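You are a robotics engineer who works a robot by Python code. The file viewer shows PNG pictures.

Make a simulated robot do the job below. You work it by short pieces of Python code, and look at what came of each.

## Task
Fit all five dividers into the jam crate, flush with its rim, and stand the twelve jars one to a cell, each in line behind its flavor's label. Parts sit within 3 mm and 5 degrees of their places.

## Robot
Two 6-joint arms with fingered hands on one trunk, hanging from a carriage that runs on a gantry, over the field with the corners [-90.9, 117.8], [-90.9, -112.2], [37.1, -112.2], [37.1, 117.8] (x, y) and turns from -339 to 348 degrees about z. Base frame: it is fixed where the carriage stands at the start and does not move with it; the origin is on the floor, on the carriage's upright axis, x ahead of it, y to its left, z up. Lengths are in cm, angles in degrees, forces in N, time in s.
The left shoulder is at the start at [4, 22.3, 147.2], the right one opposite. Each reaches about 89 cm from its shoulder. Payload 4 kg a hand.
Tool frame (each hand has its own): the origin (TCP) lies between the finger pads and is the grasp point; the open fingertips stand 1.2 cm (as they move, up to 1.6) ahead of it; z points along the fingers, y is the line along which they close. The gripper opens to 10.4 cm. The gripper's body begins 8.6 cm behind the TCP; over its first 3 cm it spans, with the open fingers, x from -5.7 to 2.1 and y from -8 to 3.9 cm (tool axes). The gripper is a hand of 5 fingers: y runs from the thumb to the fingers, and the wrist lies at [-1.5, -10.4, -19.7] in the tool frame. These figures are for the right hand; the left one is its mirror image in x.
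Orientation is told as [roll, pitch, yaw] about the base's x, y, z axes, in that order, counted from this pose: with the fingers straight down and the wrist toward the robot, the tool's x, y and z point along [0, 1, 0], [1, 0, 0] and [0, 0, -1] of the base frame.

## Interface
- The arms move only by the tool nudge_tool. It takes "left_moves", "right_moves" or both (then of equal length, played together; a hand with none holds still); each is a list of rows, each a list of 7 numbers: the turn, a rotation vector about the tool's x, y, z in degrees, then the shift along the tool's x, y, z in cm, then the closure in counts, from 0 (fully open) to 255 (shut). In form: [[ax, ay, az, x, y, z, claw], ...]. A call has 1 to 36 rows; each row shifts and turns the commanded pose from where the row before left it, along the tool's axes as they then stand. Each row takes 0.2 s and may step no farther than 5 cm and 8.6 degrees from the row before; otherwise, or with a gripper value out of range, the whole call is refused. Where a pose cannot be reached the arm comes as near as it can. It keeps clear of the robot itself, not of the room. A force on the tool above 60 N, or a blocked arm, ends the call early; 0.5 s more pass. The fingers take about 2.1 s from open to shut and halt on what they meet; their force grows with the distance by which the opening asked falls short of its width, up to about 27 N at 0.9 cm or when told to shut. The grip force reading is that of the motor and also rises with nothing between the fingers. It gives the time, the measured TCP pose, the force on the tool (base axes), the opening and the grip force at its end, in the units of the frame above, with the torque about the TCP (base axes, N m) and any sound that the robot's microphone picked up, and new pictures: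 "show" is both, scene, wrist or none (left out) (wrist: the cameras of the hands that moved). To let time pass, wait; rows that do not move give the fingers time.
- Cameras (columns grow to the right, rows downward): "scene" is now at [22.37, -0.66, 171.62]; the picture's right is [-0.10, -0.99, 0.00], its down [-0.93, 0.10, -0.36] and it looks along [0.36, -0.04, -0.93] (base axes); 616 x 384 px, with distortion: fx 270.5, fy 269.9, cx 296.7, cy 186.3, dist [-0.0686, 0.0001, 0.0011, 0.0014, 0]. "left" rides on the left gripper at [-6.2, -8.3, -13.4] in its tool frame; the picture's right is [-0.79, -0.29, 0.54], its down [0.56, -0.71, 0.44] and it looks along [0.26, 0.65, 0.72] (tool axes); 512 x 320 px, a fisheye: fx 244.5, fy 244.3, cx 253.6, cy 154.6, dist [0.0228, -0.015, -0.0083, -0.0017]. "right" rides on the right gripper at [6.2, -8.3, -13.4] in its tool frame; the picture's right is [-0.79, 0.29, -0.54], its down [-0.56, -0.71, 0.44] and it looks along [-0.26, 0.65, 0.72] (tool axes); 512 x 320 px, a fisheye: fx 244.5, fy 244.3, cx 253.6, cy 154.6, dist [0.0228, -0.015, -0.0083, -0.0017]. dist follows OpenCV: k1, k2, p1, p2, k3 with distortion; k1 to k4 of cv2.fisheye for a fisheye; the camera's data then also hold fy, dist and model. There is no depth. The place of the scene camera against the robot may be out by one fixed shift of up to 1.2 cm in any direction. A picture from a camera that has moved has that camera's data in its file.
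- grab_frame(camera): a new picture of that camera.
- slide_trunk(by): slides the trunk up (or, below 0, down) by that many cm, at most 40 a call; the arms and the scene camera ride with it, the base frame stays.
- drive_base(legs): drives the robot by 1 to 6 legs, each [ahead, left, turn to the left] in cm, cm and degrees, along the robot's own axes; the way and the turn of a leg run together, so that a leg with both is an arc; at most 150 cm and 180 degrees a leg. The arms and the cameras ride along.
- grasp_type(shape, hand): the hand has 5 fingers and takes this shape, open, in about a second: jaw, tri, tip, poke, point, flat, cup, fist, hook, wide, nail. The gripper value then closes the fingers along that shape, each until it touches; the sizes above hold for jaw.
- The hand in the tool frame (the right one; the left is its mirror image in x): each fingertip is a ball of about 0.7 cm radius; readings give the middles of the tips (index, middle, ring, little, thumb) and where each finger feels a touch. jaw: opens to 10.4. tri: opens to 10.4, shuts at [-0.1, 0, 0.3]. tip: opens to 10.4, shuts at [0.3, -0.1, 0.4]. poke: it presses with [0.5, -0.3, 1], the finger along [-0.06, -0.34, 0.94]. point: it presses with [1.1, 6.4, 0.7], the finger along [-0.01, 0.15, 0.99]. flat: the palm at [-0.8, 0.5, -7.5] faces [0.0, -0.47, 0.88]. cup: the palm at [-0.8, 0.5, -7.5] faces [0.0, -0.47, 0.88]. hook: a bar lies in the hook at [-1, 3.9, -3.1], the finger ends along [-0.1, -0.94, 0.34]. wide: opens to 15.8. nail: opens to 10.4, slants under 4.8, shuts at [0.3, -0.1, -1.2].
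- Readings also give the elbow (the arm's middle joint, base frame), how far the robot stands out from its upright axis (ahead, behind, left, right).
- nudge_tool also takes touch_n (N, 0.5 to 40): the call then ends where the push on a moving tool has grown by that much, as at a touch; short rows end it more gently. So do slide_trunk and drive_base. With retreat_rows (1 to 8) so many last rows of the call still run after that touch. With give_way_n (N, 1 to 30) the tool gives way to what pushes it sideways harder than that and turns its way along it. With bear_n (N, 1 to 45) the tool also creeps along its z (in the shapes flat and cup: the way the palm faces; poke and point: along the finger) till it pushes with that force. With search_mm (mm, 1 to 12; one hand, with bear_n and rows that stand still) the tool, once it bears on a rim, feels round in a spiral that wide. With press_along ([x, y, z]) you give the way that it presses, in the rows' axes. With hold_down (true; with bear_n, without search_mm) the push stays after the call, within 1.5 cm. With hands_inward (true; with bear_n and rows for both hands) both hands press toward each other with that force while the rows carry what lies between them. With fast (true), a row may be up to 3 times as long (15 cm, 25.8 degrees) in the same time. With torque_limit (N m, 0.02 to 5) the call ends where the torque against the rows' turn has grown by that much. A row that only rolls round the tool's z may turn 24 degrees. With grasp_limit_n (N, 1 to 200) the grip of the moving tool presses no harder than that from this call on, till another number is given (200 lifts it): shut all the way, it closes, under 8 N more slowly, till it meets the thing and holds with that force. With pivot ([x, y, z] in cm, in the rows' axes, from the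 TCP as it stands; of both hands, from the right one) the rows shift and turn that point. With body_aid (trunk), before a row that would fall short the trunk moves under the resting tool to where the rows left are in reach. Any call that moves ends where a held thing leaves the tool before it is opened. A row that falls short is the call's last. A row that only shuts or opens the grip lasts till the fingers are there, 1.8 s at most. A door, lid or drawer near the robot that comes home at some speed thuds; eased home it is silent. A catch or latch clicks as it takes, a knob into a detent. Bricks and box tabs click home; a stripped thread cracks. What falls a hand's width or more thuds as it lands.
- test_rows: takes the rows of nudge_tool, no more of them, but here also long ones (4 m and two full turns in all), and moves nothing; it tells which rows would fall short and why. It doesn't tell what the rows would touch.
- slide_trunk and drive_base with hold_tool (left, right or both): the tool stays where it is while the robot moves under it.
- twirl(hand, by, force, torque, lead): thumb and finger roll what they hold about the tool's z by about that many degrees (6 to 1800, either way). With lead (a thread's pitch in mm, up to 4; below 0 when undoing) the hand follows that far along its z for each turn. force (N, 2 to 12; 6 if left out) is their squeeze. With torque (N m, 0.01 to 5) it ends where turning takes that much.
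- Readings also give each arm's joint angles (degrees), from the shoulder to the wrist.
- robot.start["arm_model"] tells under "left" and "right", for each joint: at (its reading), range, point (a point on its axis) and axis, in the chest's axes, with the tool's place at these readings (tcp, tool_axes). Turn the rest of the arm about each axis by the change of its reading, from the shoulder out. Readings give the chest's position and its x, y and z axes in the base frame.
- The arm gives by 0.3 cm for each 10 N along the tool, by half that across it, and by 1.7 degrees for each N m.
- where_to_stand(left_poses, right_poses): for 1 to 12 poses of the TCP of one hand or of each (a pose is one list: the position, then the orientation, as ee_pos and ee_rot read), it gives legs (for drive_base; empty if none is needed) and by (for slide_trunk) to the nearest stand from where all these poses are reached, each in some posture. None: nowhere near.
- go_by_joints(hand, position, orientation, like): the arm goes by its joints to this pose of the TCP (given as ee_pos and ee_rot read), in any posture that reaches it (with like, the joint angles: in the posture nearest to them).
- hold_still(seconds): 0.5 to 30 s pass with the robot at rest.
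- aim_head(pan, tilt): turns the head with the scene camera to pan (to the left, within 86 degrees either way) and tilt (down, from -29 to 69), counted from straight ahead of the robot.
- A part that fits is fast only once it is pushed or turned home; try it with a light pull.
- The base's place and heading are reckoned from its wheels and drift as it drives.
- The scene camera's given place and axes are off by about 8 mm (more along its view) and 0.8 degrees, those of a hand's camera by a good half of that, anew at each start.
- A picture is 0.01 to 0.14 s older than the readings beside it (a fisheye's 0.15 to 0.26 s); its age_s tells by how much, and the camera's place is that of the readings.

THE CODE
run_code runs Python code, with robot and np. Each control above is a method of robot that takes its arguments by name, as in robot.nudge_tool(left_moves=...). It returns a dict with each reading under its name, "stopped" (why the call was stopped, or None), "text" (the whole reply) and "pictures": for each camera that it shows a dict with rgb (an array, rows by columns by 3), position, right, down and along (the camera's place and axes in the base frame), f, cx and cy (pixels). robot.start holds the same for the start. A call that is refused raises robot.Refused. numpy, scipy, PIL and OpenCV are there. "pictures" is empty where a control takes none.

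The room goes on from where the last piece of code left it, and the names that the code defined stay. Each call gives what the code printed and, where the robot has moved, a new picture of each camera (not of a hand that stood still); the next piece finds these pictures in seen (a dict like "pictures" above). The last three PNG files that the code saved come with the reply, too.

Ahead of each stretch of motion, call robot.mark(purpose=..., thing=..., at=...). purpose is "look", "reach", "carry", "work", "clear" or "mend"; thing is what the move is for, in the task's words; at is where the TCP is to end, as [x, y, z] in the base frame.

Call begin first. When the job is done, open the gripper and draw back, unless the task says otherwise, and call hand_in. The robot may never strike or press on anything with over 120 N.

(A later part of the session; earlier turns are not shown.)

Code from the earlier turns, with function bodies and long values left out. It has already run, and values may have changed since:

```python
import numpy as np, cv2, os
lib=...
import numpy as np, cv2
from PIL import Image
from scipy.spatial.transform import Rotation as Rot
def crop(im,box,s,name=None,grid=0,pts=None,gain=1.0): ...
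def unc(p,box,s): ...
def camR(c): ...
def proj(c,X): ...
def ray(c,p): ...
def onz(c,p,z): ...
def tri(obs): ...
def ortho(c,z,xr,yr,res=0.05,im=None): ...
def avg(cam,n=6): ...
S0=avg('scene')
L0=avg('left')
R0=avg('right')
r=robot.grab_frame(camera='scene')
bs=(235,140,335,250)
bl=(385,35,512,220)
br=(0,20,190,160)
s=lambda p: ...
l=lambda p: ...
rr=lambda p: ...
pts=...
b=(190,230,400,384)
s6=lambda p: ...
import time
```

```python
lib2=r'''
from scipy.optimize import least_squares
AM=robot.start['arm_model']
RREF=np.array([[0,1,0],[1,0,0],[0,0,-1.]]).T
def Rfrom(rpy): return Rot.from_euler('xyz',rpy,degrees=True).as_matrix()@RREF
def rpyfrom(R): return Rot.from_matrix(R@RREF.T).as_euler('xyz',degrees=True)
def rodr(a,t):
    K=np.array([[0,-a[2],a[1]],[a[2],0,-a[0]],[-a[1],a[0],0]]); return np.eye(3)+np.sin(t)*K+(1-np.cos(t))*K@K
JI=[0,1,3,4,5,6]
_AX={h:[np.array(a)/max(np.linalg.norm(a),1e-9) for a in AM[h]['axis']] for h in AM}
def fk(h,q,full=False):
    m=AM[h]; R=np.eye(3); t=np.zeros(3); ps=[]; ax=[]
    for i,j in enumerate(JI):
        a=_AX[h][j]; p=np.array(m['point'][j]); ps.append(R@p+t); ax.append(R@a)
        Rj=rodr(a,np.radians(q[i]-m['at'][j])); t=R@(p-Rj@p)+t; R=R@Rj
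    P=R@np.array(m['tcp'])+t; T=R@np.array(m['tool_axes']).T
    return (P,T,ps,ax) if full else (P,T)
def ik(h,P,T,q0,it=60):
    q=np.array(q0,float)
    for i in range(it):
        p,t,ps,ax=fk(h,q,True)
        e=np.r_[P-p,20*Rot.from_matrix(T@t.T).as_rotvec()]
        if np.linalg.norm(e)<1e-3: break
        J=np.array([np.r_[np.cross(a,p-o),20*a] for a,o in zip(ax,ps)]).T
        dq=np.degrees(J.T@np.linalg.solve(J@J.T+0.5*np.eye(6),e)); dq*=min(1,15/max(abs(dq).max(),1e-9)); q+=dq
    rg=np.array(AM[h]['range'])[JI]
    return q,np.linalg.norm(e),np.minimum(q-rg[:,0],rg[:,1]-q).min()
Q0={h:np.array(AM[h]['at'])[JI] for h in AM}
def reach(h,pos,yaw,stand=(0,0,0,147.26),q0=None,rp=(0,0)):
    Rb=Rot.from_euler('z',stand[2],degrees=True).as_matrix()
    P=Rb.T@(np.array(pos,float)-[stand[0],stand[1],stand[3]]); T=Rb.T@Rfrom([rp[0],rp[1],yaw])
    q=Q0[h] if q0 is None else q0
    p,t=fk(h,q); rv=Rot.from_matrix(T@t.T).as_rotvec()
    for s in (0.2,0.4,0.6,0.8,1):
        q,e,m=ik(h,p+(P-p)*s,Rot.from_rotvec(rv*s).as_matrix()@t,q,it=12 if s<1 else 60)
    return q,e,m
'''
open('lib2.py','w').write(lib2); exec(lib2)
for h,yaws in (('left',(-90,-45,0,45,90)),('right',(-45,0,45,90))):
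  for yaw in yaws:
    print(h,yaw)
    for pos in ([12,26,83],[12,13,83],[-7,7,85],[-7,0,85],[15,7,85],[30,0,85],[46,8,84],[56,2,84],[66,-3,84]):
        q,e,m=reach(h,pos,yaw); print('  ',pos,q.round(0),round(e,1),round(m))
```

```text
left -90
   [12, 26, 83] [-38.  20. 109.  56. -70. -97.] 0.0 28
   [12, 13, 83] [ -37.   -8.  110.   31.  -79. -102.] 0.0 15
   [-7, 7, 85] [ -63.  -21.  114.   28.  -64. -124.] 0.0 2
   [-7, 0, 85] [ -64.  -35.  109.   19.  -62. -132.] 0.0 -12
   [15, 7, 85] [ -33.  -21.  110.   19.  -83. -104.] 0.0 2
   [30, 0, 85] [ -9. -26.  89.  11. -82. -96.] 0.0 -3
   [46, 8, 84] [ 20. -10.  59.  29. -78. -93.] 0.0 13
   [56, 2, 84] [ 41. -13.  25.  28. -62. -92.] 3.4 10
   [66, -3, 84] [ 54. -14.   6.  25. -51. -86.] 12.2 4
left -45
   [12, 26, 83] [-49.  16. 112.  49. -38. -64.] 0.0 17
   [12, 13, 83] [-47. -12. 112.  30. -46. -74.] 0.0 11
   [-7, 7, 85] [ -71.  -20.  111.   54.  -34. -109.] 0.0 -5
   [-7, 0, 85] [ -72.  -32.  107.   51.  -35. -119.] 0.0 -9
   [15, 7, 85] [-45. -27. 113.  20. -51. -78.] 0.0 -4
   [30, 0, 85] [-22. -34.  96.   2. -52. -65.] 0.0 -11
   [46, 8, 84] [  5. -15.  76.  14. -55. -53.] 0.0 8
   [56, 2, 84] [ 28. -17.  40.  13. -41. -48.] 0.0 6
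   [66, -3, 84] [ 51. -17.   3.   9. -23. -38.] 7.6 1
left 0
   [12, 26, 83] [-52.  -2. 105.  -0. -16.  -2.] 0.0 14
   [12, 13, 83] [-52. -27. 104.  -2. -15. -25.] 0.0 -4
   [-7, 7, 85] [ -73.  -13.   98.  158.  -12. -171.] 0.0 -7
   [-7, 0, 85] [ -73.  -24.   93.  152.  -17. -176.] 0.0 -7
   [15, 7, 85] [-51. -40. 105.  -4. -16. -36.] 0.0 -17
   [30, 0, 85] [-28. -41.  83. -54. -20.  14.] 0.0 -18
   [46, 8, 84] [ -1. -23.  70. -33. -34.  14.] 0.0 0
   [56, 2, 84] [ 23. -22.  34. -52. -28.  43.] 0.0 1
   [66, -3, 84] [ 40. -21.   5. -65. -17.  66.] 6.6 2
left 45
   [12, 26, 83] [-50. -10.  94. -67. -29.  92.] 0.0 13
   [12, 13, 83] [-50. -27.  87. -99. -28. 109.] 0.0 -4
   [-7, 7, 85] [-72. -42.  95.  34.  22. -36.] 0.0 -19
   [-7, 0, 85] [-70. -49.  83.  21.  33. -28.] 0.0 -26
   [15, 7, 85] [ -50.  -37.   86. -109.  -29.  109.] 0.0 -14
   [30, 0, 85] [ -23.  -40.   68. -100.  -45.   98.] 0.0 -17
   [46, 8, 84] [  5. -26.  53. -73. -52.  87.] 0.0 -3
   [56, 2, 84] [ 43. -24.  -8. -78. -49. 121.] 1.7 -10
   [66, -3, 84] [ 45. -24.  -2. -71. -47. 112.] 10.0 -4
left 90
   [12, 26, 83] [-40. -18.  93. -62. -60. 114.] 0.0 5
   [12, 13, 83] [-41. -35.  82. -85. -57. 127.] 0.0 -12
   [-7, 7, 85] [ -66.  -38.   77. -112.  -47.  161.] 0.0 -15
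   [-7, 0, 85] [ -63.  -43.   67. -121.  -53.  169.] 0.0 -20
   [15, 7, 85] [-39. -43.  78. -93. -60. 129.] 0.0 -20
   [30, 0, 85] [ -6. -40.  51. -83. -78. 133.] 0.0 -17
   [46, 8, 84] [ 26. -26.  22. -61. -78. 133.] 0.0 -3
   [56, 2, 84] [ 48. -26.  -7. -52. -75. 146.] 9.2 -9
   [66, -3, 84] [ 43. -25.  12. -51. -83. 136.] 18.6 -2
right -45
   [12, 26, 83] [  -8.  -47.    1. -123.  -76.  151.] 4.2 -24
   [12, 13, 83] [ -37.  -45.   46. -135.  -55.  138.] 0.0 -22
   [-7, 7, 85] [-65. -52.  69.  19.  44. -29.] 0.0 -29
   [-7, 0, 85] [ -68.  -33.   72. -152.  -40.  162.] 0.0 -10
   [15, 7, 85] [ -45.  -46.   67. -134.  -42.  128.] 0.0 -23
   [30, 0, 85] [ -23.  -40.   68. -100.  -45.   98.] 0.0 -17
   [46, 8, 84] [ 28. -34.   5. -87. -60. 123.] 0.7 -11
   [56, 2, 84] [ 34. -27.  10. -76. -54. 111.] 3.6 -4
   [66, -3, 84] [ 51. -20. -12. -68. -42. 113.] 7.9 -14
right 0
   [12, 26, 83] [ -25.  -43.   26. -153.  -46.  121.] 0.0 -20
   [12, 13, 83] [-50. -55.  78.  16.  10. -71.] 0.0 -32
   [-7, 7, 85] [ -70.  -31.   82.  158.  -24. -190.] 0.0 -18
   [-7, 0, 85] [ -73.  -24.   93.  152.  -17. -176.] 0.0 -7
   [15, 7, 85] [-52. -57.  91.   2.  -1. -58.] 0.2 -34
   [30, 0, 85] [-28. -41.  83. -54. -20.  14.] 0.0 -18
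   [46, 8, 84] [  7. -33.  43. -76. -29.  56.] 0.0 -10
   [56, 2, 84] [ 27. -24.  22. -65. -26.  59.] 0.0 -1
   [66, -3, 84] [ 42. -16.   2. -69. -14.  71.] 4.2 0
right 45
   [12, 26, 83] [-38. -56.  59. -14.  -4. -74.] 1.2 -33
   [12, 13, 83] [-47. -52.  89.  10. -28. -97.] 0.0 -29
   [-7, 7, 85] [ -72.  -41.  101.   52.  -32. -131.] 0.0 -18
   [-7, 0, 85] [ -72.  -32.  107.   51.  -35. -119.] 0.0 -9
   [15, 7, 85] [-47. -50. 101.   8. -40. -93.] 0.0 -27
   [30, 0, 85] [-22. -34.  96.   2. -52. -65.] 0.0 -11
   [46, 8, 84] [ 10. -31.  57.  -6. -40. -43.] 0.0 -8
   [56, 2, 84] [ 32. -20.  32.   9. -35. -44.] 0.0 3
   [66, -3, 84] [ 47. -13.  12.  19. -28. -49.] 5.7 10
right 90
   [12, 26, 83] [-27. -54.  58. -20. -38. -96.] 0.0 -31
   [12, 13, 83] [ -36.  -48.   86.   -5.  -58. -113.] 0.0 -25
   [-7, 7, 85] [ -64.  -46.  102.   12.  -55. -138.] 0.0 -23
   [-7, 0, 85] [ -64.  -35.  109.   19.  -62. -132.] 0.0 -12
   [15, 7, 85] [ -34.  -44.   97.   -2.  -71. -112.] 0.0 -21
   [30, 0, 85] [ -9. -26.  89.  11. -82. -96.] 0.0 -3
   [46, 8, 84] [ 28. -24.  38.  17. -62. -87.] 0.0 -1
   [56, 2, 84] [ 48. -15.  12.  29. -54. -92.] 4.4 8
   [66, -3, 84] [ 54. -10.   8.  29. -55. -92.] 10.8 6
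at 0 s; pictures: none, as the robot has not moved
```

```python
def fkv(h,Q):
    m=AM[h]; N=len(Q); R=np.tile(np.eye(3),(N,1,1)); t=np.zeros((N,3)); ps=[]; ax=[]
    for i,j in enumerate(JI):
        a=_AX[h][j]; p=np.array(m['point'][j]); ps.append(R@p+t); ax.append(R@a)
        Rj=Rot.from_rotvec(np.radians(Q[:,i]-m['at'][j])[:,None]*a).as_matrix()
        t=np.einsum('nij,nj->ni',R,p-Rj@p)+t; R=R@Rj
    return R@np.array(m['tcp'])+t,R@np.array(m['tool_axes']).T,ps,ax
def ikv(h,P,T):
    N=len(P); Q=np.tile(Q0[h],(N,1)); p0,t0=fk(h,Q0[h]); rv=Rot.from_matrix(T@t0.T).as_rotvec()
    for s in [0.15,0.3,0.45,0.6,0.75,0.9]+[1]*6:
        Ps=p0+(P-p0)*s; Ts=Rot.from_rotvec(rv*s).as_matrix()@t0
        for k in range(2):
            p,t,ps,ax=fkv(h,Q)
            e=np.c_[Ps-p,20*Rot.from_matrix(Ts@t.transpose(0,2,1)).as_rotvec()]
            J=np.stack([np.c_[np.cross(a,p-o),20*a] for a,o in zip(ax,ps)],2)
            dq=np.degrees((J.transpose(0,2,1)@np.linalg.solve(J@J.transpose(0,2,1)+1.0*np.eye(6),e[...,None]))[...,0])
            dq*=np.minimum(1,20/np.maximum(abs(dq).max(1),1e-9))[:,None]; Q=Q+dq
    rg=np.array(AM[h]['range'])[JI]
    mg=np.minimum(Q-rg[:,0],rg[:,1]-Q); mg[:,2]=np.minimum(mg[:,2],Q[:,2]-15)
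    m=np.minimum(mg.min(1),abs(Q[:,4])-5)
    m[np.linalg.norm(e,axis=1)>0.2]=-50
    return Q,m
import itertools
ca=np.radians(7.6); U=np.array([np.cos(ca),np.sin(ca),0]); V=np.array([-np.sin(ca),np.cos(ca),0]); C=np.array([56,1.5,0])
stands=np.array([(x,y,hd,z) for x in range(-20,37,8) for y in range(-60,70,8) for hd in range(-120,121,15) for z in (147,137,127)],float)
def marg(h,st,pos,yaw):
    Rb=Rot.from_euler('z',st[:,2:3],degrees=True).as_matrix()
    P=np.einsum('nji,nj->ni',Rb,np.array(pos,float)-np.c_[st[:,:2],st[:,3]]); T=Rb.transpose(0,2,1)@Rfrom([0,0,yaw])
    Q,m=ikv(h,P,T); m=np.where(np.hypot(P[:,0],P[:,1])<24,-40,m); m=np.where(P[:,0]<0,-40,m); return m
def grp(h,st,poss,yaw): return np.min([marg(h,st,p,yaw) for p in poss],0)
Z=np.array([0,0,1.])
rack=[[12,26,82],[12,13,82],[12,26,94],[12,13,94]]
lng=[C+s*3.2*V+z*Z for s in(-1,1) for z in (83,92)]
sh=[C+s*6.4*U+z*Z for s in(-1,1) for z in (83,92)]
jt=[[x,y,z] for x in(-7.5,30) for y in(-0.5,7.5) for z in(85,95)]
jc=[C+a*9.6*U+b*6.4*V+z*Z for a in(-1,1) for b in(-1,1) for z in(85,95)]
t0=time.time(); out={}
for h in('left','right'):
    sg=1 if h=='left' else -1
    a=np.radians(stands[:,2]); shx=stands[:,0]+4*np.cos(a)-sg*22.3*np.sin(a); shy=stands[:,1]+4*np.sin(a)+sg*22.3*np.cos(a)
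    ok=(np.hypot(shx-66,shy+3)<72)&(np.hypot(shx+7,shy)<72)
    for p in ([-7,0],[12,26],[46,8],[66,0],[-7,8]):
        dx=p[0]-stands[:,0]; dy=p[1]-stands[:,1]
        ok&=(dx*np.cos(a)+dy*np.sin(a)>0)&(sg*(-dx*np.sin(a)+dy*np.cos(a))>-12)
    st=stands[ok]; print(h,len(st))
    best={}
    mr={y:grp(h,st,rack,y) for y in(90,-90)}; ml={y:grp(h,st,lng,y+7.6) for y in(90,-90)}
    ms={y:grp(h,st,sh,y+7.6) for y in(0,180)}
    mt={y:grp(h,st,jt,y) for y in(-135,-45,45,135)}; mc={y:grp(h,st,jc,y+7.6) for y in(-135,-45,45,135)}
    tot=np.min([np.max([np.minimum(mr[y],ml[y]) for y in mr],0),np.max(list(ms.values()),0),np.max(list(mt.values()),0),np.max(list(mc.values()),0)],0)
    for i in np.argsort(-tot)[:10]:
        f=lambda d:{k:int(v[i]) for k,v in d.items()}
        print(st[i],round(tot[i]),f(mr),f(ml),f(ms),f(mt),f(mc))
print(time.time()-t0)
```

```text
left 297
[ 36. -44.  60. 147.] -18 {90: 19, -90: -50} {90: -12, -90: -50} {0: 0, 180: -50} {-135: -15, -45: -50, 45: -50, 135: -5} {-135: -50, -45: -50, 45: -18, 135: -50}
[ 28. -36.  45. 147.] -24 {90: 20, -90: -50} {90: -14, -90: -50} {0: -1, 180: -50} {-135: -50, -45: -67, 45: -50, 135: -13} {-135: -50, -45: -50, 45: -24, 135: -50}
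[ 36. -52.  60. 137.] -27 {90: 26, -90: -50} {90: -11, -90: -50} {0: 5, 180: -50} {-135: -27, -45: -50, 45: -50, 135: -50} {-135: -50, -45: -50, 45: -15, 135: -50}
[ 36. -36.  60. 147.] -29 {90: 26, -90: -50} {90: -21, -90: -50} {0: -8, 180: -50} {-135: -18, -45: -3, 45: -50, 135: -13} {-135: -50, -45: -50, 45: -29, 135: -50}
[ 36. -28.  60. 147.] -29 {90: 19, -90: -50} {90: -29, -90: -12} {0: -19, 180: -50} {-135: -36, -45: -61, 45: -50, 135: -20} {-135: -50, -45: -22, 45: -47, 135: -50}
[  20.   52. -120.  147.] -34 {90: -10, -90: -33} {90: -50, -90: 15} {0: 9, 180: -45} {-135: -11, -45: -50, 45: -50, 135: -50} {-135: -50, -45: -5, 45: -50, 135: -50}
[ 28. -44.  60. 137.] -35 {90: 25, -90: -50} {90: -22, -90: -50} {0: -7, 180: -50} {-135: -27, -45: -50, 45: -50, 135: -50} {-135: -50, -45: -50, 45: -34, 135: -50}
[ 28. -52.  60. 127.] -37 {90: 26, -90: -50} {90: -18, -90: -50} {0: -1, 180: -50} {-135: -36, -45: -50, 45: -50, 135: -50} {-135: -50, -45: -50, 45: -23, 135: -50}
[  12.   52. -105.  147.] -38 {90: -11, -90: -38} {90: -50, -90: 21} {0: 19, 180: -50} {-135: -18, -45: -50, 45: -50, 135: -50} {-135: -50, -45: 28, 45: -50, 135: -50}
[-12.  36. -75. 127.] -39 {90: -32, -90: -26} {90: -50, -90: 45} {0: 10, 180: -50} {-135: -55, -45: -50, 45: -50, 135: -39} {-135: -50, -45: 19, 45: -50, 135: -50}
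right 381
[ 28.  44. -45. 147.] -15 {90: 9, -90: -10} {90: -50, -90: -8} {0: 6, 180: -50} {-135: -14, -45: -50, 45: -50, 135: -50} {-135: -50, -45: -14, 45: -50, 135: -50}
[ -4. -28.  90. 147.] -20 {90: 0, -90: -50} {90: 4, -90: -50} {0: 38, 180: -50} {-135: -19, -45: -50, 45: -41, 135: -36} {-135: -50, -45: -50, 45: 1, 135: -50}
[ 36.  44. -60. 147.] -24 {90: 3, -90: -9} {90: -50, -90: -15} {0: -1, 180: -50} {-135: -12, -45: -50, 45: 2, 135: -16} {-135: -50, -45: -23, 45: -50, 135: -50}
[  4. -28.  90. 147.] -27 {90: -13, -90: -50} {90: 5, -90: -4} {0: 33, 180: -50} {-135: -26, -45: -50, 45: -42, 135: -48} {-135: -50, -45: 0, 45: 2, 135: -50}
[ 36.  52. -45. 147.] -35 {90: 2, -90: -11} {90: -50, -90: 3} {0: 20, 180: -50} {-135: -50, -45: -35, 45: -50, 135: -50} {-135: -50, -45: -1, 45: -50, 135: -50}
[ 20. -28. 120. 147.] -40 {90: -10, -90: -50} {90: -12, -90: 11} {0: 7, 180: -40} {-135: -16, -45: -50, 45: -50, 135: -36} {-135: -40, -45: -40, 45: -40, 135: -50}
[  4.  -4.  90. 147.] -40 {90: -40, -90: -40} {90: -50, -90: -22} {0: -5, 180: -6} {-135: -40, -45: -40, 45: -40, 135: -40} {-135: -40, -45: -50, 45: -50, 135: -50}
[  4. -12.  90. 147.] -40 {90: -30, -90: -26} {90: -50, -90: -14} {0: 9, 180: 12} {-135: -40, -45: -40, 45: -40, 135: -40} {-135: -8, -45: -50, 45: -50, 135: -73}
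[ -4.  -4.  60. 137.] -40 {90: -50, -90: -40} {90: -50, -90: -13} {0: 18, 180: -50} {-135: -41, -45: -40, 45: -40, 135: -50} {-135: -50, -45: 1, 45: -50, 135: -50}
[  4. -20. 105. 147.] -40 {90: -11, -90: -50} {90: -20, -90: -10} {0: -3, 180: -50} {-135: -40, -45: -40, 45: -40, 135: -40} {-135: -50, -45: -40, 45: -50, 135: -50}
34.4509859085083
at 0 s; pictures: none, as the robot has not moved
```

```python
h='left'
print(fk(h,np.zeros(6),True))
p,T,ps,ax=fk(h,np.zeros(6),True)
for a,b in zip(ps,ax): print(a.round(2),b.round(3))
print(p.round(2),T.round(3))
print(os.cpu_count())
```

```text
(array([  0.47440578,  27.0568019 , -87.33335901]), array([[ 1.29552703e-05,  7.98718140e-01, -6.01705357e-01],
       [ 1.00000000e+00, -5.78207107e-05, -5.52216800e-05],
       [-7.88975889e-05, -6.01705351e-01, -7.98718142e-01]]), [array([ 4.  , 15.24,  0.  ]), array([ 4. , 22.3,  0. ]), array([  7.02751008,  22.29707898, -34.4144094 ]), array([  4.00560467,  22.30116985, -44.29863273]), array([  4.00161573,  28.5563289 , -65.30083189]), array([  4.00379814,  28.55652771, -70.79884928])], [array([ 0., -1.,  0.]), array([1.00000000e+00, 0.00000000e+00, 2.82942526e-05]), array([-1.18600847e-05, -1.00000000e+00,  1.06108743e-05]), array([-2.40546903e-05, -4.79816729e-06,  1.00000000e+00]), array([-3.10083830e-05, -9.99999997e-01,  6.93159752e-05]), array([-1.46682647e-04,  9.90402410e-05,  9.99999984e-01])])
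[ 4.   15.24  0.  ] [ 0. -1.  0.]
[ 4.  22.3  0. ] [1. 0. 0.]
[  7.03  22.3  -34.41] [-0. -1.  0.]
[  4.01  22.3  -44.3 ] [-0. -0.  1.]
[  4.    28.56 -65.3 ] [-0. -1.  0.]
[  4.    28.56 -70.8 ] [-0.  0.  1.]
[  0.47  27.06 -87.33] [[ 0.     0.799 -0.602]
 [ 1.    -0.    -0.   ]
 [-0.    -0.602 -0.799]]
2
at 0 s; pictures: none, as the robot has not moved
```

```python
lib3=r'''
_p,_T,_ps,_ax=fk('left',np.zeros(6),True)
_W=_T.T@(_ps[4]-_p); _T0=_T.copy()
RG=np.array(AM['left']['range'])[JI]
def _Ry(a):
    c,s=np.cos(a),np.sin(a); z=np.zeros_like(a); o=z+1; return np.stack([c,z,s,z,o,z,-s,z,c],-1).reshape(a.shape+(3,3))
def _Rx(a):
    c,s=np.cos(a),np.sin(a); z=np.zeros_like(a); o=z+1; return np.stack([o,z,z,z,c,-s,z,s,c],-1).reshape(a.shape+(3,3))
def fastik(h,P,T,br=-1,it=10):
    P=np.array(P,float); T=np.array(T,float)
    if h=='right':
        P=P*[1,-1,1]; T=np.diag([1,-1,1.])@T@np.diag([-1,1,1.])
    W=P+T@_W-[4,22.3,0]; R6=T@_T0.T; a6=R6[:,:,2]
    e=np.array([3.03,0,-34.41]); f=np.array([-3.03,0,-30.89]); L1=np.linalg.norm(e); L2=np.linalg.norm(f)
    off=np.arctan2(3.03,34.41)+np.arctan2(3.03,30.89)
    y5=R6[:,:,1]*0
    for i in range(it):
        Wp=W-6.26*y5; D2=(Wp**2).sum(1); c=(D2-L1**2-L2**2)/(2*L1*L2)
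        q3=np.arccos(np.clip(c,-1,1))+off
        v=e+_Ry(-q3)@f; s2=Wp[:,1]/-v[:,2]; q2=np.arcsin(np.clip(s2,-1,1))
        q1=np.arctan2(Wp[:,0],-Wp[:,2])-np.arctan2(v[:,0],-v[:,2]*np.cos(q2))
        R3=_Ry(-q1)@_Rx(q2)@_Ry(-q3); M=R3.transpose(0,2,1)@R6
        q5=br*np.arccos(np.clip(M[:,2,2],-1,1)); sg=-br
        q4=np.arctan2(sg*M[:,1,2],sg*M[:,0,2]); q6=np.arctan2(sg*M[:,2,1],-sg*M[:,2,0])
        yn=np.einsum('nij,nj->ni',R3,np.stack([-np.sin(q4),np.cos(q4),0*q4],1)); err=np.linalg.norm(yn-y5,axis=1)
        y5=yn if i==0 else 0.3*y5+0.7*yn
    Q=np.degrees(np.stack([q1,q2,q3,q4,q5,q6],1))
    mg=np.minimum(Q-RG[:,0],RG[:,1]-Q); mg[:,2]=np.minimum(mg[:,2],Q[:,2]-22); mg[:,1]=np.minimum(mg[:,1]*1.5,75-Q[:,1])
    m=np.minimum(mg.min(1),abs(Q[:,4])-8)
    m[(err>0.03)|(abs(c)>1)|(abs(s2)>1)]=-50
    return Q,m
def torel(st,pos,R):
    st=np.atleast_2d(np.array(st,float)); Rb=Rot.from_euler('z',st[:,2:3],degrees=True).as_matrix()
    return np.einsum('nji,nj->ni',Rb,np.array(pos,float)-np.c_[st[:,:2],st[:,3]]),Rb.transpose(0,2,1)@R
'''
open('lib3.py','w').write(lib3); exec(lib3)
for h in('left','right'):
    print(fastik(h,[AM[h]['tcp']],[np.array(AM[h]['tool_axes']).T]),Q0[h])
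print(fastik('left',*torel([0,0,0,147.26],[12,26,83],Rfrom([0,0,-90]))))
# table
gx=np.arange(-30,82,2.);gy=np.arange(-20,90,2.);gz=np.arange(-75,-19,5.);gw=np.arange(-180,180,7.5)
t0=time.time()
TAB=np.zeros((len(gx),len(gy),len(gz),len(gw)),np.float32)
XX,YY,ZZ=np.meshgrid(gx,gy,gz,indexing='ij'); PP=np.stack([XX.ravel(),YY.ravel(),ZZ.ravel()],1)
for k,w in enumerate(gw):
    TAB[...,k]=fastik('left',PP,np.tile(Rfrom([0,0,w]),(len(PP),1,1)))[1].reshape(XX.shape)
print(time.time()-t0)
import matplotlib; matplotlib.use('Agg'); import matplotlib.pyplot as plt
```

```text
(array([[ 11.34530838,  21.15599241, 111.99362625,  19.06105413,
        -85.03935028,   7.8015265 ]]), array([29.96064972])) [ 11.36  21.16 111.98  19.07 -85.04   7.8 ]
(array([[ 21.49871001,  21.83370871,  82.58161556,  22.77631399,
        -67.64105691,  -2.97994498]]), array([47.35894309])) [ 21.5   21.84  82.58  22.79 -67.64  -2.98]
(array([[-38.03030482,  19.59832614, 108.70201666,  55.83267407,
        -70.07222841, -97.45880984]]), array([27.96969518]))
24.0592360496521
Traceback (most recent call last):
  File "code8", line 49, in <module>
    import matplotlib; matplotlib.use('Agg'); import matplotlib.pyplot as plt
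    ^^^^^^^^^^^^^^^^^
ModuleNotFoundError: No module named 'matplotlib'
at 0 s; pictures: none, as the robot has not moved
```

```python
from scipy.ndimage import map_coordinates
def look(h,st,pos,yaw):
    a=np.radians(st[:,2]); dx=pos[0]-st[:,0]; dy=pos[1]-st[:,1]
    x=dx*np.cos(a)+dy*np.sin(a); y=-dx*np.sin(a)+dy*np.cos(a); w=yaw-st[:,2]
    if h=='right': y=-y; w=-w
    ix=np.rint((x-gx[0])/2).astype(int); iy=np.rint((y-gy[0])/2).astype(int); iz=np.clip(np.rint((pos[2]-st[:,3]-gz[0])/5).astype(int),0,len(gz)-1); iw=np.rint((w+180)/7.5).astype(int)%48
    ok=(ix>=0)&(ix<len(gx))&(iy>=0)&(iy<len(gy))&(np.hypot(x,y)>26)
    return np.where(ok,TAB[np.clip(ix,0,len(gx)-1),np.clip(iy,0,len(gy)-1),iz,iw],-50)
stands=np.array([(x,y,hd,z) for x in range(-27,38,3) for y in range(-66,70,3) for hd in np.arange(-180,180,7.5) for z in (147,142,137,132,127,122)],float)
print(len(stands))
def grp(h,st,poss,yaw): return np.min([look(h,st,p,yaw) for p in poss],0)
JT=[[x,y] for x in(30,22.6,15.2,7.7,0.2,-7.3) for y in(7.4,-0.6)]
RES={}
for h in('left','right'):
    st=stands
    mr={y:grp(h,st,rack,y) for y in(90,-90)}; ml={y:grp(h,st,lng,y+7.6) for y in(90,-90)}
    ms={y:grp(h,st,sh,y+7.6) for y in(0,180)}
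    D=np.min([np.max([np.minimum(mr[y],ml[y]) for y in mr],0),np.max(list(ms.values()),0)],0)
    mt=np.array([np.max([grp(h,st,[p+[85],p+[94]],y) for y in(-135,-45,45,135)],0) for p in JT])
    cells=[C+a*U+b*V for a in(-9.6,-3.2,3.2,9.6) for b in(-6.4,0,6.4)]
    mc=np.array([np.max([grp(h,st,[p+85*Z,p+94*Z],y+7.6) for y in(-135,-45,45,135)],0) for p in cells])
    J=np.minimum(mt.min(0),mc.min(0)); RES[h]=(D,mt,mc)
    for nm,tot in(('div',D),('jar',J),('all',np.minimum(D,J))):
        print(h,nm)
        for i in np.argsort(-tot)[:7]:
            f=lambda d:{k:int(v[i]) for k,v in d.items()}
            print(st[i],round(tot[i]),f(mr),f(ml),f(ms),mt[:,i].astype(int),mc[:,i].astype(int))
```

```text
291456
left div
[ 30.  -51.   37.5 147. ] 10 {90: 10, -90: -50} {90: 12, -90: -50} {0: 19, 180: -50} [30 29 25 24 31 28 23 13  7  2  3  4] [28 35 37 27 30 36 30 23 33 10 21 11]
[ 27. -51.  30. 147.] 10 {90: 9, -90: -50} {90: 17, -90: -50} {0: 19, 180: -50} [23 25 22 20 28 23 12  8  6  1 -4  0] [34 39 37 32 36 37 33 32 34 19 27 17]
[ 27.  -51.   37.5 142. ] 9 {90: 8, -90: -50} {90: 8, -90: -50} {0: 30, 180: -50} [ 32  29  16  18  21  18  17  15  -6 -50  -8 -50] [21 29 44 21 25 38 24 25 31 16 18 20]
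[ 24. -45.  30. 147.] 9 {90: 10, -90: -50} {90: 8, -90: -50} {0: 30, 180: -50} [29 31 19 21 24 25 16 14  1  5  4 -9] [31 33 39 31 32 36 33 31 29 15 16 18]
[ 18.  -42.   22.5 147. ] 9 {90: 10, -90: -50} {90: 8, -90: -50} {0: 23, 180: -50} [30 29 19 19 18 20 17 17  1  2 -8 -9] [35 38 39 35 36 37 34 37 34  9 14 15]
[ 27. -48.  30. 147.] 8 {90: 8, -90: -50} {90: 14, -90: -50} {0: 29, 180: -50} [23 23 21 21 28 25  9 11  3 -2 -6 -5] [34 37 38 31 33 38 32 33 35 26 22 18]
[ 24. -48.  30. 147.] 8 {90: 13, -90: -50} {90: 8, -90: -50} {0: 21, 180: -50} [27 28 20 20 25 24 19 15  3  8  7 -8] [31 33 39 31 32 37 33 25 33 13 18  7]
left jar
[   6.   54. -120.  147.] 12 {90: -14, -90: -11} {90: -50, -90: -3} {0: 15, 180: -50} [37 38 36 36 31 39 33 42 17 29 15 17] [33 30 27 26 21 16 21 15 11 11 14 13]
[  15.    60.  -127.5  147. ] 9 {90: -11, -90: -15} {90: -50, -90: 3} {0: 18, 180: -50} [32 34 35 36 39 38 35 39 21 35 12 25] [34 34 35 28 26 24 23 19  9 20 13  8]
[  24.   60. -135.  147.] 8 {90: -7, -90: -17} {90: -50, -90: 0} {0: 11, 180: -50} [30 29 35 35 39 38 31 37 19 32 15 13] [35 33 31 28 29 25 20 17  9 14  8  7]
[   0.    48.  -112.5  147. ] 8 {90: -50, -90: -50} {90: -50, -90: -2} {0: 1, 180: -50} [34 42 33 40 26 37 27 38 12 20  7 12] [33 28 19 25 22 13 22 16 19  7 15 18]
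[   9.   54. -120.  147.] 8 {90: -12, -90: -25} {90: -50, -90: 0} {0: 19, 180: -50} [37 37 31 36 32 42 27 38 11 24 16 14] [34 34 28 27 26 17 23 18  7 20 14 13]
[  12.   60. -120.  147.] 7 {90: -12, -90: -17} {90: -50, -90: 7} {0: -6, 180: -50} [36 39 38 40 42 41 28 37 16 26  7 17] [31 40 40 31 32 33 23 24 22 15 19 15]
[  12.   54. -120.  147.] 7 {90: -11, -90: -29} {90: -50, -90: 1} {0: 17, 180: -50} [36 36 31 39 32 43 21 33 12 21 15  7] [40 40 33 31 30 22 24 22 13 19 15  9]
left all
[ 30.  -51.   37.5 147. ] 3 {90: 10, -90: -50} {90: 12, -90: -50} {0: 19, 180: -50} [30 29 25 24 31 28 23 13  7  2  3  4] [28 35 37 27 30 36 30 23 33 10 21 11]
[ 33.  -51.   37.5 147. ] 1 {90: 5, -90: -50} {90: 11, -90: -50} {0: 27, 180: -50} [29 24 27 25 33 24 18  8  2  1  2  7] [29 38 37 27 35 37 28 29 34 18 20 21]
[ 36. -48.  45. 147.] 1 {90: 8, -90: -50} {90: 1, -90: -50} {0: 25, 180: -50} [27 32 29 29 35 26 25 15  9  0  7  6] [22 27 38 21 23 33 24 26 25 22 11 20]
[ 33. -48.  45. 147.] 0 {90: 11, -90: -50} {90: 0, -90: -50} {0: 22, 180: -50} [31 29 29 28 32 31 30 20 15  5  3  4] [21 23 37 22 23 29 25 23 22  6  6 17]
[ 27.  -48.   37.5 147. ] -1 {90: 15, -90: -50} {90: 4, -90: -50} {0: 19, 180: -50} [31 36 24 23 28 26 25 20  9  6  7 -1] [26 27 38 27 28 31 29 17 28  4 13  9]
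[ 18. -39.  30. 147.] -2 {90: 19, -90: -50} {90: -1, -90: -50} {0: 7, 180: -50} [38 30 28 25 21 21 25 20 11 16  4  0] [25 30 32 23 32 33 17 26 15 -1  6  2]
[  33.    51.  -142.5  147. ] -2 {90: -1, -90: -32} {90: 3, -90: 0} {0: 0, 180: -10} [33 34 30 37 23 38 23 29 27 19  3  7] [24 22 22 27 21 21 12 12 11  6  1 -1]
right div
[-15.  -42.   82.5 122. ] 13 {90: 18, -90: -50} {90: 13, -90: -50} {0: 13, 180: -50} [ 18  15  16  22   7   9   2  -2  -2  -5 -19 -34] [  8  20  30  10  21  35  13  24  29  13  23 -50]
[-12.  -39.   82.5 132. ] 11 {90: 12, -90: -50} {90: 11, -90: -50} {0: 21, 180: -50} [ 29  30  23  22  17  17  14  10  -5 -12 -12 -20] [  6  29  40  15  23  36  12  25  34  17  20 -50]
[-18. -33.  75. 122.] 11 {90: 11, -90: -50} {90: 14, -90: -50} {0: 14, 180: -50} [ 16  14  15  15   3   7  -5 -10  -8 -17 -33 -37] [  4  13  31   7  20  35  10  23  34  16  20 -50]
[-21. -30.  75. 122.] 11 {90: 10, -90: -50} {90: 12, -90: -50} {0: 17, 180: -50} [ 21  10  17   6  10   6  -3   0  -8 -15 -33 -41] [  1  12  26   2  11  30  14  19  31  15 -50 -50]
[-18. -27.  75. 132.] 9 {90: 9, -90: -50} {90: 10, -90: -50} {0: 18, 180: -50} [ 32  14  26  15  19   8   8   3 -11 -17 -24 -33] [  7  16  30   9  14  31  19  19  31  14  23 -50]
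[-12.  -45.   82.5 122. ] 9 {90: 9, -90: -50} {90: 16, -90: -50} {0: 15, 180: -50} [ 19  22  18  14   7   4   5  -3  -1 -16 -16 -28] [ 12  29  27  13  29  34  14  29  32  21  23 -50]
[-18. -36.  75. 122.] 9 {90: 8, -90: -50} {90: 19, -90: -50} {0: 13, 180: -50} [ 16  21  16  19   1   4  -3  -9 -11 -22 -31 -37] [ 15  28  29   2  27  36  14  28  32  19   2 -50]
right jar
[ 15.  -57.  127.5 147. ] 14 {90: -50, -90: -50} {90: -3, -90: -50} {0: 15, 180: -50} [37 32 36 35 38 39 37 39 32 26 15 16] [20 31 33 13 22 26 15 16 22 18 14 19]
[  9. -48. 120. 147.] 12 {90: -50, -90: -50} {90: -50, -90: -50} {0: 18, 180: -50} [37 37 37 31 41 33 38 27 24 12 14 18] [14 26 31 11 15 24 12 18 19 17 14 17]
[  6. -51. 120. 147.] 11 {90: -50, -90: -50} {90: -2, -90: -50} {0: 9, 180: -50} [39 37 37 36 40 37 42 38 33 23 22 16] [15 25 29 15 19 23 21 15 21 18 10 14]
[ 12.  -54.  127.5 147. ] 10 {90: -50, -90: -50} {90: -50, -90: -50} {0: 17, 180: -50} [36 32 34 31 37 37 39 41 37 30 27 18] [11 23 28 12 14 21 10 18 18 15 12 16]
[  6. -48. 120. 147.] 10 {90: -50, -90: -50} {90: -50, -90: -50} {0: 18, 180: -50} [38 37 36 36 40 31 42 35 29 17 17 15] [11 20 28 13 15 22 13 23 17 16 10 13]
[  3.  -48.  112.5 147. ] 10 {90: -50, -90: -50} {90: -4, -90: -50} {0: 8, 180: -50} [42 41 41 34 44 36 40 31 23 15 13 14] [19 31 35 15 23 28 23 18 23  9 11 14]
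[  9. -54. 120. 147.] 9 {90: -50, -90: -50} {90: -50, -90: -50} {0: 9, 180: -50} [39 36 38 37 41 42 41 38 33 24 20  9] [21 31 35 15 23 28 18 19 25 20 14 12]
right all
[ -6. -33. 105. 147.] 0 {90: 26, -90: -50} {90: 0, -90: -50} {0: 16, 180: -50} [38 25 37 30 29 20 29 21 16  4  3  0] [13 15 20 17 22 18 15 22 15 18  2  9]
[  0.  -42.  112.5 147. ] -1 {90: 9, -90: -50} {90: -1, -90: -50} {0: 19, 180: -50} [42 34 40 33 37 26 38 29 26 12 12  8] [14 17 29 16 17 21 18 25 17 18  4 11]
[ -3. -36. 105. 147.] -2 {90: 23, -90: -50} {90: -2, -90: -50} {0: 20, 180: -50} [41 32 35 28 33 23 35 25 12  0  8  3] [15 15 29 20 16 23 20 24 17 21  6 12]
[ 27.   51.  -37.5 147. ] -3 {90: 14, -90: -3} {90: -50, -90: 7} {0: 9, 180: -50} [33 34 25 23 27 26 18 23  5  6 -2  4] [38 36 25 36 27 19 29 20 22 13 12  3]
[ -3. -33. 105. 147.] -3 {90: 23, -90: -50} {90: -2, -90: -50} {0: 18, 180: -50} [36 26 35 28 28 20 28 19  9 -1  5 -3] [13 15 25 15 17 19 17 25 23 16 19 11]
[ -6.  -42.   97.5 142. ] -4 {90: -3, -90: -50} {90: 0, -90: -50} {0: 2, 180: -50} [40 32 42 30 38 24 32 25 11  4  6 -2] [ 7 26 34 11 20 29 18 18 27  9 19  5]
[  3.  -39.  112.5 147. ] -4 {90: 22, -90: -50} {90: -4, -90: -50} {0: 17, 180: -50} [40 33 34 24 33 23 31 23 15  3 12  8] [10 18 28 10 15 20 12 23 21 14 21 11]
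at 0 s; pictures: none, as the robot has not moved
```

```python
def ev(h,st,poses):
    P=np.array([p for p,y in poses],float); R=np.array([Rfrom([0,0,y]) for p,y in poses])
    Pr,Tr=torel(np.tile(st,(len(P),1)),P,R); Q,m=fastik(h,Pr,Tr,it=16)
    return Q,np.where(np.hypot(Pr[:,0],Pr[:,1])>25,m,-45),Pr
def divposes(yl,ys,yc):
    ps=[([12,y,z],yl) for y in(13,22.5) for z in(82,92)]+[([12,y,z],ys) for y in(16,25.7) for z in(82,92)]
    ps+=[(p,yl+7.6) for p in lng]+[(p,yc+7.6) for p in sh]; return ps
from scipy.optimize import differential_evolution
for h,args,bd in (('right',(-90,-90,0),[(0,37),(25,75),(-90,0),(120,154)]),('right',(-90,90,0),[(0,37),(25,75),(-90,0),(120,154)]),('right',(90,90,0),[(-20,37),(10,75),(-90,30),(120,154)]),('left',(-90,-90,0),[(-25,37),(-30,75),(-120,30),(120,154)])):
    ps=divposes(*args)
    r=differential_evolution(lambda s:-ev(h,s,ps)[1].min()-0.02*ev(h,s,ps)[1].mean(),bd,maxiter=25,popsize=10,seed=1,polish=False)
    Q,m,Pr=ev(h,r.x,ps); print(h,args,r.x.round(1),m.round(0))
```

```text
right (-90, -90, 0) [ 25.8  59.3 -44.  136.6] [22. 10. 13.  4. 19.  8. 10.  4. 20. 17. 11.  6. 43. 30.  6. 29.]
right (-90, 90, 0) [ 21.3  53.8 -37.7 141.1] [21. 14. 12.  5. 19. 15. 16.  6. 14. 15. 11.  5. 44. 37.  6. 28.]
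right (90, 90, 0) [ 36.9  32.7 -42.  152.6] [22.  8. 16.  2. 20.  6. 14.  0.  7.  5. 13.  5. 27. 24. 11.  3.]
left (-90, -90, 0) [-14.3  33.2 -78.6 140.1] [23.  7. 14.  2. 24.  5.  9.  0. 17. 27. 29. 16. 39. 29. -1. 34.]
at 0 s; pictures: none, as the robot has not moved
```

```python
np.set_printoptions(suppress=True,linewidth=160)
for st,args in (([25.8,59.3,-44,136.6],(-90,-90,0)),([27,53,-40,147.26],(-90,-90,0))):
    ps=divposes(*args); Q,m,Pr=ev('right',np.array(st),ps)
    for p,q,mm,pr in zip(ps,Q,m,Pr): print(np.round(p[0],0),p[1],pr.round(0),q.round(0),round(mm))
    print()
```

```text
[12 13 82] -90 [ 22. -43. -55.] [-44.  23. 115. -21. -53.  76.] 22
[12 13 92] -90 [ 22. -43. -45.] [-56.  45. 134. -15. -67.  92.] 10
[12. 22. 82.] -90 [ 16. -36. -55.] [-53.   7. 119. -35. -47.  72.] 13
[12. 22. 92.] -90 [ 16. -36. -45.] [-59.  10. 140. -29. -60.  66.] 4
[12 16 82] -90 [ 20. -41. -55.] [-47.  18. 117. -25. -52.  74.] 19
[12 16 92] -90 [ 20. -41. -45.] [-56.  34. 136. -19. -67.  83.] 8
[12. 26. 82.] -90 [ 13. -34. -55.] [-56.   0. 119. -40. -43.  71.] 10
[12. 26. 92.] -90 [ 13. -34. -45.] [-62.  -2. 140. -32. -54.  58.] 4
[56. -2. 83.] -82.4 [ 64. -23. -54.] [ 33. -10.  43. -41. -53.  60.] 20
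[56. -2. 92.] -82.4 [ 64. -23. -45.] [ 31. -12.  63. -37. -68.  48.] 17
[56.  5. 83.] -82.4 [ 59. -19. -54.] [ 22. -16.  58. -45. -58.  58.] 11
[56.  5. 92.] -82.4 [ 59. -19. -45.] [ 23. -19.  74. -43. -71.  46.] 6
[50.  1. 83.] 7.6 [ 58. -26. -54.] [ 26.   8.  66.  38. -72. -59.] 43
[50.  1. 92.] 7.6 [ 58. -26. -45.] [ 26.  10.  83.  38. -85. -49.] 30
[62.  2. 83.] 7.6 [ 66. -16. -54.] [ 49.  -3.  28.  32. -56. -63.] 6
[62.  2. 92.] 7.6 [ 66. -16. -45.] [ 41.  -3.  58.  26. -75. -51.] 30

[12 13 82] -90 [ 14. -40. -65.] [-45.  12.  92. -44. -34.  94.] 21
[12 13 92] -90 [ 14. -40. -55.] [-56.  17. 116. -33. -48.  86.] 10
[12. 22. 82.] -90 [  8. -33. -65.] [-52.   2.  92. -64. -30. 106.] 14
[12. 22. 92.] -90 [  8. -33. -55.] [-63.  -1. 116. -49. -37.  85.] 3
[12 16 82] -90 [ 12. -38. -65.] [-47.   8.  92. -50. -33.  97.] 19
[12 16 92] -90 [ 12. -38. -55.] [-58.  11. 117. -38. -45.  84.] 8
[12. 26. 82.] -90 [  6. -31. -65.] [-55.  -1.  91. -72. -29. 112.] 11
[12. 26. 92.] -90 [  6. -31. -55.] [-66.  -6. 115. -57. -33.  88.] 0
[56. -2. 83.] -82.4 [ 58. -23. -64.] [ 26.  -9.  30. -54. -42.  81.] 8
[56. -2. 92.] -82.4 [ 58. -23. -55.] [ 20. -12.  60. -43. -58.  60.] 17
[56.  5. 83.] -82.4 [ 53. -19. -64.] [ 16. -14.  45. -57. -46.  78.] 14
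[56.  5. 92.] -82.4 [ 53. -19. -55.] [ 11. -18.  70. -49. -59.  60.] 8
[50.  1. 83.] 7.6 [ 51. -26. -64.] [ 16.   8.  61.  41. -58. -64.] 39
[50.  1. 92.] 7.6 [ 51. -26. -55.] [ 12.   9.  84.  37. -72. -52.] 43
[62.  2. 83.] 7.6 [ 60. -16. -64.] [ 47.  -2.  11.  42. -38. -76.] -50
[62.  2. 92.] 7.6 [ 60. -16. -55.] [ 28.  -3.  61.  26. -64. -53.] 30
at 0 s; pictures: none, as the robot has not moved
```

```python
def divposes(yl,ys,yc):
    ps=[([12,y,z],yl) for y in(13,22.5) for z in(82,89)]+[([12,y,z],ys) for y in(16,25.7) for z in(82,89)]
    ps+=[(C+s*3.2*V+z*Z,yl+7.6) for s in(-1,1) for z in (83,89)]+[(C+s*6.4*U+z*Z,yc+7.6) for s in(-1,1) for z in (83,89)]; return ps
ps=divposes(-90,-90,0)
r=differential_evolution(lambda s:-ev('right',s,ps)[1].min()-0.02*ev('right',s,ps)[1].mean(),[(0,36),(25,75),(-90,0),(120,154)],maxiter=40,popsize=12,seed=1,polish=False)
st=r.x; print(st.round(1)); Q,m,Pr=ev('right',st,ps)
def rowto(p0,R0,p1,R1,claw):
    return list(np.degrees(Rot.from_matrix(R0.T@R1).as_rotvec()))+list(R0.T@(np.array(p1)-p0))+[claw]
p0=np.array(robot.start['right_ee_pos']); Rr0=Rfrom(robot.start['right_ee_rot'])
for p,q,mm,pr in zip(ps,Q,m,Pr):
    t=robot.test_rows(right_moves=[rowto(p0,Rr0,pr+[0,0,147.26],Rfrom([0,0,p[1]-st[2]]),0)])
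    print(np.round(p[0],0),p[1],pr.round(0),q.round(0),round(mm),t['text'][:200])
```

```text
[ 16.8  50.2  -2.8 153.3]
[12 13 82] -90 [ -3. -37. -71.] [-50.   2.  74. -60. -42. 141.] 16 every row is in reach
right fingertips at the last pose, as now bent (base frame): [[-1.5, -43.1, 75.5], [-3.6, -43.3, 75.4], [-5.7, -43.4, 75.8], [-8.1, -43.1, 77.6], [-3.1, -31.5, 75.6]]
[12 13 89] -90 [ -3. -37. -64.] [-59.   2.  93. -53. -47. 131.] 7 every row is in reach
right fingertips at the last pose, as now bent (base frame): [[-1.5, -43.1, 82.5], [-3.6, -43.3, 82.4], [-5.7, -43.4, 82.8], [-8.1, -43.1, 84.6], [-3.1, -31.5, 82.6]]
[12. 22. 82.] -90 [ -3. -28. -71.] [-50.  -9.  73. -74. -44. 146.] 16 every row is in reach
right fingertips at the last pose, as now bent (base frame): [[-1.9, -33.6, 75.5], [-4.0, -33.8, 75.4], [-6.1, -33.9, 75.8], [-8.5, -33.6, 77.6], [-3.6, -22.0, 75.6]]
[12. 22. 89.] -90 [ -3. -28. -64.] [-60. -13.  91. -70. -46. 133.] 6 right hand would fall short: row 1 (row 1: the arm would meet the robot's body; short by 13.3 cm and 17.0 degrees; another posture of the arm reaches the last pose; with body_aid the robot looks for a
[12 16 82] -90 [ -3. -34. -71.] [-50.  -1.  74. -64. -43. 142.] 16 every row is in reach
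right fingertips at the last pose, as now bent (base frame): [[-1.6, -40.1, 75.5], [-3.7, -40.3, 75.4], [-5.8, -40.4, 75.8], [-8.2, -40.1, 77.6], [-3.3, -28.5, 75.6]]
[12 16 89] -90 [ -3. -34. -64.] [-59.  -3.  93. -58. -47. 131.] 7 every row is in reach
right fingertips at the last pose, as now bent (base frame): [[-1.6, -40.1, 82.5], [-3.7, -40.3, 82.4], [-5.8, -40.4, 82.8], [-8.3, -40.1, 84.6], [-3.3, -28.5, 82.6]]
[12. 26. 82.] -90 [ -4. -25. -71.] [-50. -13.  71. -79. -45. 148.] 16 right hand would fall short: row 1 (row 1: the arm would meet the robot's body; short by 20.8 cm and 25.0 degrees; another posture of the arm reaches the last pose; with body_aid the robot looks for a
[12. 26. 89.] -90 [ -4. -25. -64.] [-60. -17.  90. -76. -45. 136.] 6 right hand would fall short: row 1 (row 1: the arm would meet the robot's body; short by 24.4 cm and 31.0 degrees; another posture of the arm reaches the last pose; with body_aid the robot looks for a
[56. -2. 83.] -82.4 [ 42. -50. -70.] [ 16.  12.  31. -36. -44. 103.] 9 every row is in reach
right fingertips at the last pose, as now bent (base frame): [[44.3, -55.5, 76.6], [42.3, -56.0, 76.5], [40.2, -56.3, 76.9], [37.8, -56.4, 78.7], [41.1, -44.2, 76.7]]
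[56. -2. 89.] -82.4 [ 42. -50. -64.] [  7.  14.  57. -26. -59.  91.] 35 every row is in reach
right fingertips at the last pose, as now bent (base frame): [[44.3, -55.5, 82.6], [42.2, -56.0, 82.5], [40.2, -56.3, 82.9], [37.7, -56.4, 84.7], [41.1, -44.2, 82.7]]
[56.  5. 83.] -82.4 [ 41. -44. -70.] [ 10.   7.  43. -39. -52. 103.] 21 every row is in reach
right fingertips at the last pose, as now bent (base frame): [[43.2, -49.2, 76.6], [41.1, -49.7, 76.5], [39.0, -50.0, 76.9], [36.6, -50.1, 78.7], [40.0, -37.9, 76.7]]
[56.  5. 89.] -82.4 [ 41. -44. -64.] [  3.   7.  64. -32. -64.  93.] 42 every row is in reach
right fingertips at the last pose, as now bent (base frame): [[43.2, -49.2, 82.6], [41.1, -49.7, 82.5], [39.0, -50.0, 82.9], [36.6, -50.1, 84.7], [40.0, -37.9, 82.7]]
[50.  1. 83.] 7.6 [ 35. -48. -70.] [ -7.  28.  64.  63. -30. -47.] 22 every row is in reach
right fingertips at the last pose, as now bent (base frame): [[40.8, -45.8, 76.6], [41.3, -47.9, 76.5], [41.7, -50.0, 76.9], [41.7, -52.4, 78.7], [29.5, -49.0, 76.7]]
[50.  1. 89.] 7.6 [ 35. -48. -64.] [-15.  33.  81.  53. -32. -28.] 24 every row is in reach
right fingertips at the last pose, as now bent (base frame): [[40.8, -45.8, 82.6], [41.3, -47.9, 82.5], [41.7, -50.0, 82.9], [41.7, -52.4, 84.7], [29.5, -49.0, 82.7]]
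[62.  2. 83.] 7.6 [ 48. -46. -70.] [ 23.  22.  30.  63. -31. -62.] 8 every row is in reach
right fingertips at the last pose, as now bent (base frame): [[53.4, -43.6, 76.6], [53.9, -45.6, 76.5], [54.3, -47.7, 76.9], [54.3, -50.1, 78.7], [42.1, -46.7, 76.7]]
[62.  2. 89.] 7.6 [ 48. -46. -64.] [  9.  24.  61.  46. -40. -34.] 32 every row is in reach
right fingertips at the last pose, as now bent (base frame): [[53.4, -43.6, 82.6], [53.9, -45.6, 82.5], [54.3, -47.7, 82.9], [54.3, -50.1, 84.7], [42.1, -46.7, 82.7]]
at 0 s; pictures: scene
```

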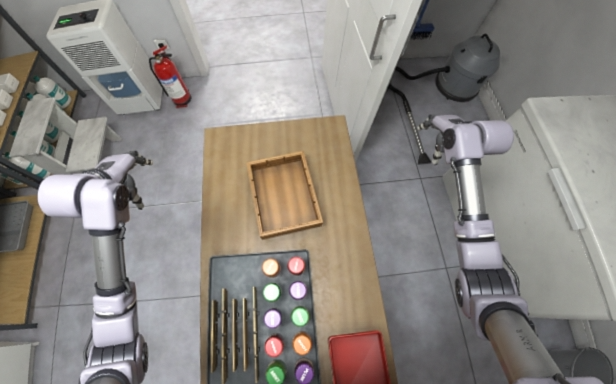

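```python
def tst(st,ps,verbose=True):
    st=np.array(st,float); Q,m,Pr=ev('right',st,ps); print(st)
    for p,q,mm,pr in zip(ps,Q,m,Pr):
        t=robot.test_rows(right_moves=[rowto(p0,Rr0,pr+[0,0,147.26],Rfrom([0,0,p[1]-st[2]]),0)])
        print(np.round(p[0],0),p[1],pr.round(0),q.round(0),round(mm),t['text'].split('\n')[0][:140])
r=differential_evolution(lambda s:-ev('right',s,ps)[1].min()-0.02*ev('right',s,ps)[1].mean(),[(0,36),(25,75),(-90,-40),(120,154)],maxiter=40,popsize=12,seed=1,polish=False)
tst(r.x,ps)
tst([25,59,-44,137],ps)
```

```text
[ 21.62424829  57.933651   -40.39813535 135.28198939]
[12 13 82] -90 [ 22. -40. -53.] [-44.  17. 119. -24. -58.  73.] 22 every row is in reach
[12 13 89] -90 [ 22. -40. -46.] [-48.  24. 133. -20. -70.  75.] 11 every row is in reach
[12. 22. 82.] -90 [ 16. -33. -53.] [-52.  -3. 122. -38. -49.  67.] 14 every row is in reach
[12. 22. 89.] -90 [ 16. -33. -46.] [-55.  -6. 137. -34. -57.  56.] 7 every row is in reach
[12 16 82] -90 [ 20. -38. -53.] [-46.  11. 120. -29. -56.  71.] 20 every row is in reach
[12 16 89] -90 [ 20. -38. -46.] [-50.  15. 134. -25. -68.  69.] 10 every row is in reach
[12. 26. 82.] -90 [ 14. -31. -53.] [-56. -10. 122. -43. -44.  66.] 10 every row is in reach
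[12. 26. 89.] -90 [ 14. -31. -46.] [-59. -17. 137. -37. -50.  50.] 7 right hand would fall short: row 1 (row 1: the arm would meet the robot's body; short by 4.1 cm and 4.0 degrees; the last pose is in reach w
[56. -2. 83.] -82.4 [ 65. -23. -52.] [ 35. -10.  42. -42. -56.  64.] 19 every row is in reach
[56. -2. 89.] -82.4 [ 65. -23. -46.] [ 33. -11.  56. -39. -66.  55.] 17 every row is in reach
[56.  5. 83.] -82.4 [ 60. -19. -52.] [ 25. -16.  56. -47. -61.  61.] 11 right hand would fall short: row 1 (row 1: the arm would meet the robot's body; short by 3.3 cm and 6.0 degrees; another posture of the arm 
[56.  5. 89.] -82.4 [ 60. -19. -46.] [ 25. -18.  68. -45. -70.  53.] 8 right hand would fall short: row 1 (row 1: the arm would meet the robot's body; short by 4.3 cm and 7.0 degrees; another posture of the arm 
[50.  1. 83.] 7.6 [ 58. -25. -52.] [ 26.   8.  69.  36. -72. -54.] 43 every row is in reach
[50.  1. 89.] 7.6 [ 58. -25. -46.] [ 26.   9.  80.  36. -81. -48.] 34 every row is in reach
[62.  2. 83.] 7.6 [ 67. -16. -52.] [ 49.  -3.  29.  30. -55. -59.] 7 every row is in reach
[62.  2. 89.] 7.6 [ 67. -16. -46.] [ 43.  -3.  51.  25. -69. -50.] 29 every row is in reach
[ 25.  59. -44. 137.]
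[12 13 82] -90 [ 23. -42. -55.] [-43.  21. 114. -22. -53.  73.] 23 every row is in reach
[12 13 89] -90 [ 23. -42. -48.] [-49.  30. 128. -17. -64.  78.] 16 every row is in reach
[12. 22. 82.] -90 [ 16. -35. -55.] [-52.   4. 118. -35. -46.  70.] 14 every row is in reach
[12. 22. 89.] -90 [ 16. -35. -48.] [-56.   5. 133. -31. -56.  64.] 10 every row is in reach
[12 16 82] -90 [ 21. -40. -55.] [-46.  16. 116. -26. -52.  72.] 20 every row is in reach
[12 16 89] -90 [ 21. -40. -48.] [-51.  23. 130. -22. -63.  74.] 14 every row is in reach
[12. 26. 82.] -90 [ 14. -33. -55.] [-55.  -2. 118. -40. -42.  70.] 11 every row is in reach
[12. 26. 89.] -90 [ 14. -33. -48.] [-59.  -4. 133. -35. -50.  59.] 7 every row is in reach
[56. -2. 83.] -82.4 [ 65. -22. -54.] [ 34. -10.  40. -43. -52.  62.] 18 every row is in reach
[56. -2. 89.] -82.4 [ 65. -22. -48.] [ 32. -12.  55. -39. -63.  53.] 17 every row is in reach
[56.  5. 83.] -82.4 [ 60. -18. -54.] [ 23. -16.  56. -47. -57.  60.] 11 right hand would fall short: row 1 (row 1: the arm would meet the robot's body; short by 4.2 cm and 6.0 degrees; another posture of the arm 
[56.  5. 89.] -82.4 [ 60. -18. -48.] [ 23. -18.  68. -45. -66.  51.] 7 right hand would fall short: row 1 (row 1: the arm would meet the robot's body; short by 5.2 cm and 7.0 degrees; another posture of the arm 
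[50.  1. 83.] 7.6 [ 58. -25. -54.] [ 27.   7.  65.  38. -71. -59.] 43 every row is in reach
[50.  1. 89.] 7.6 [ 58. -25. -48.] [ 26.   8.  77.  37. -80. -53.] 35 every row is in reach
[62.  2. 83.] 7.6 [ 66. -15. -54.] [ 57.  -3.  11.  36. -48. -69.] -50 right hand would fall short: row 1 (row 1: the arm is stretched; short by 0.4 cm and 1.0 degrees; the last pose is in reach with the trunk m
[62.  2. 89.] 7.6 [ 66. -15. -48.] [ 43.  -4.  48.  27. -68. -54.] 26 every row is in reach
at 0 s; pictures: scene
```

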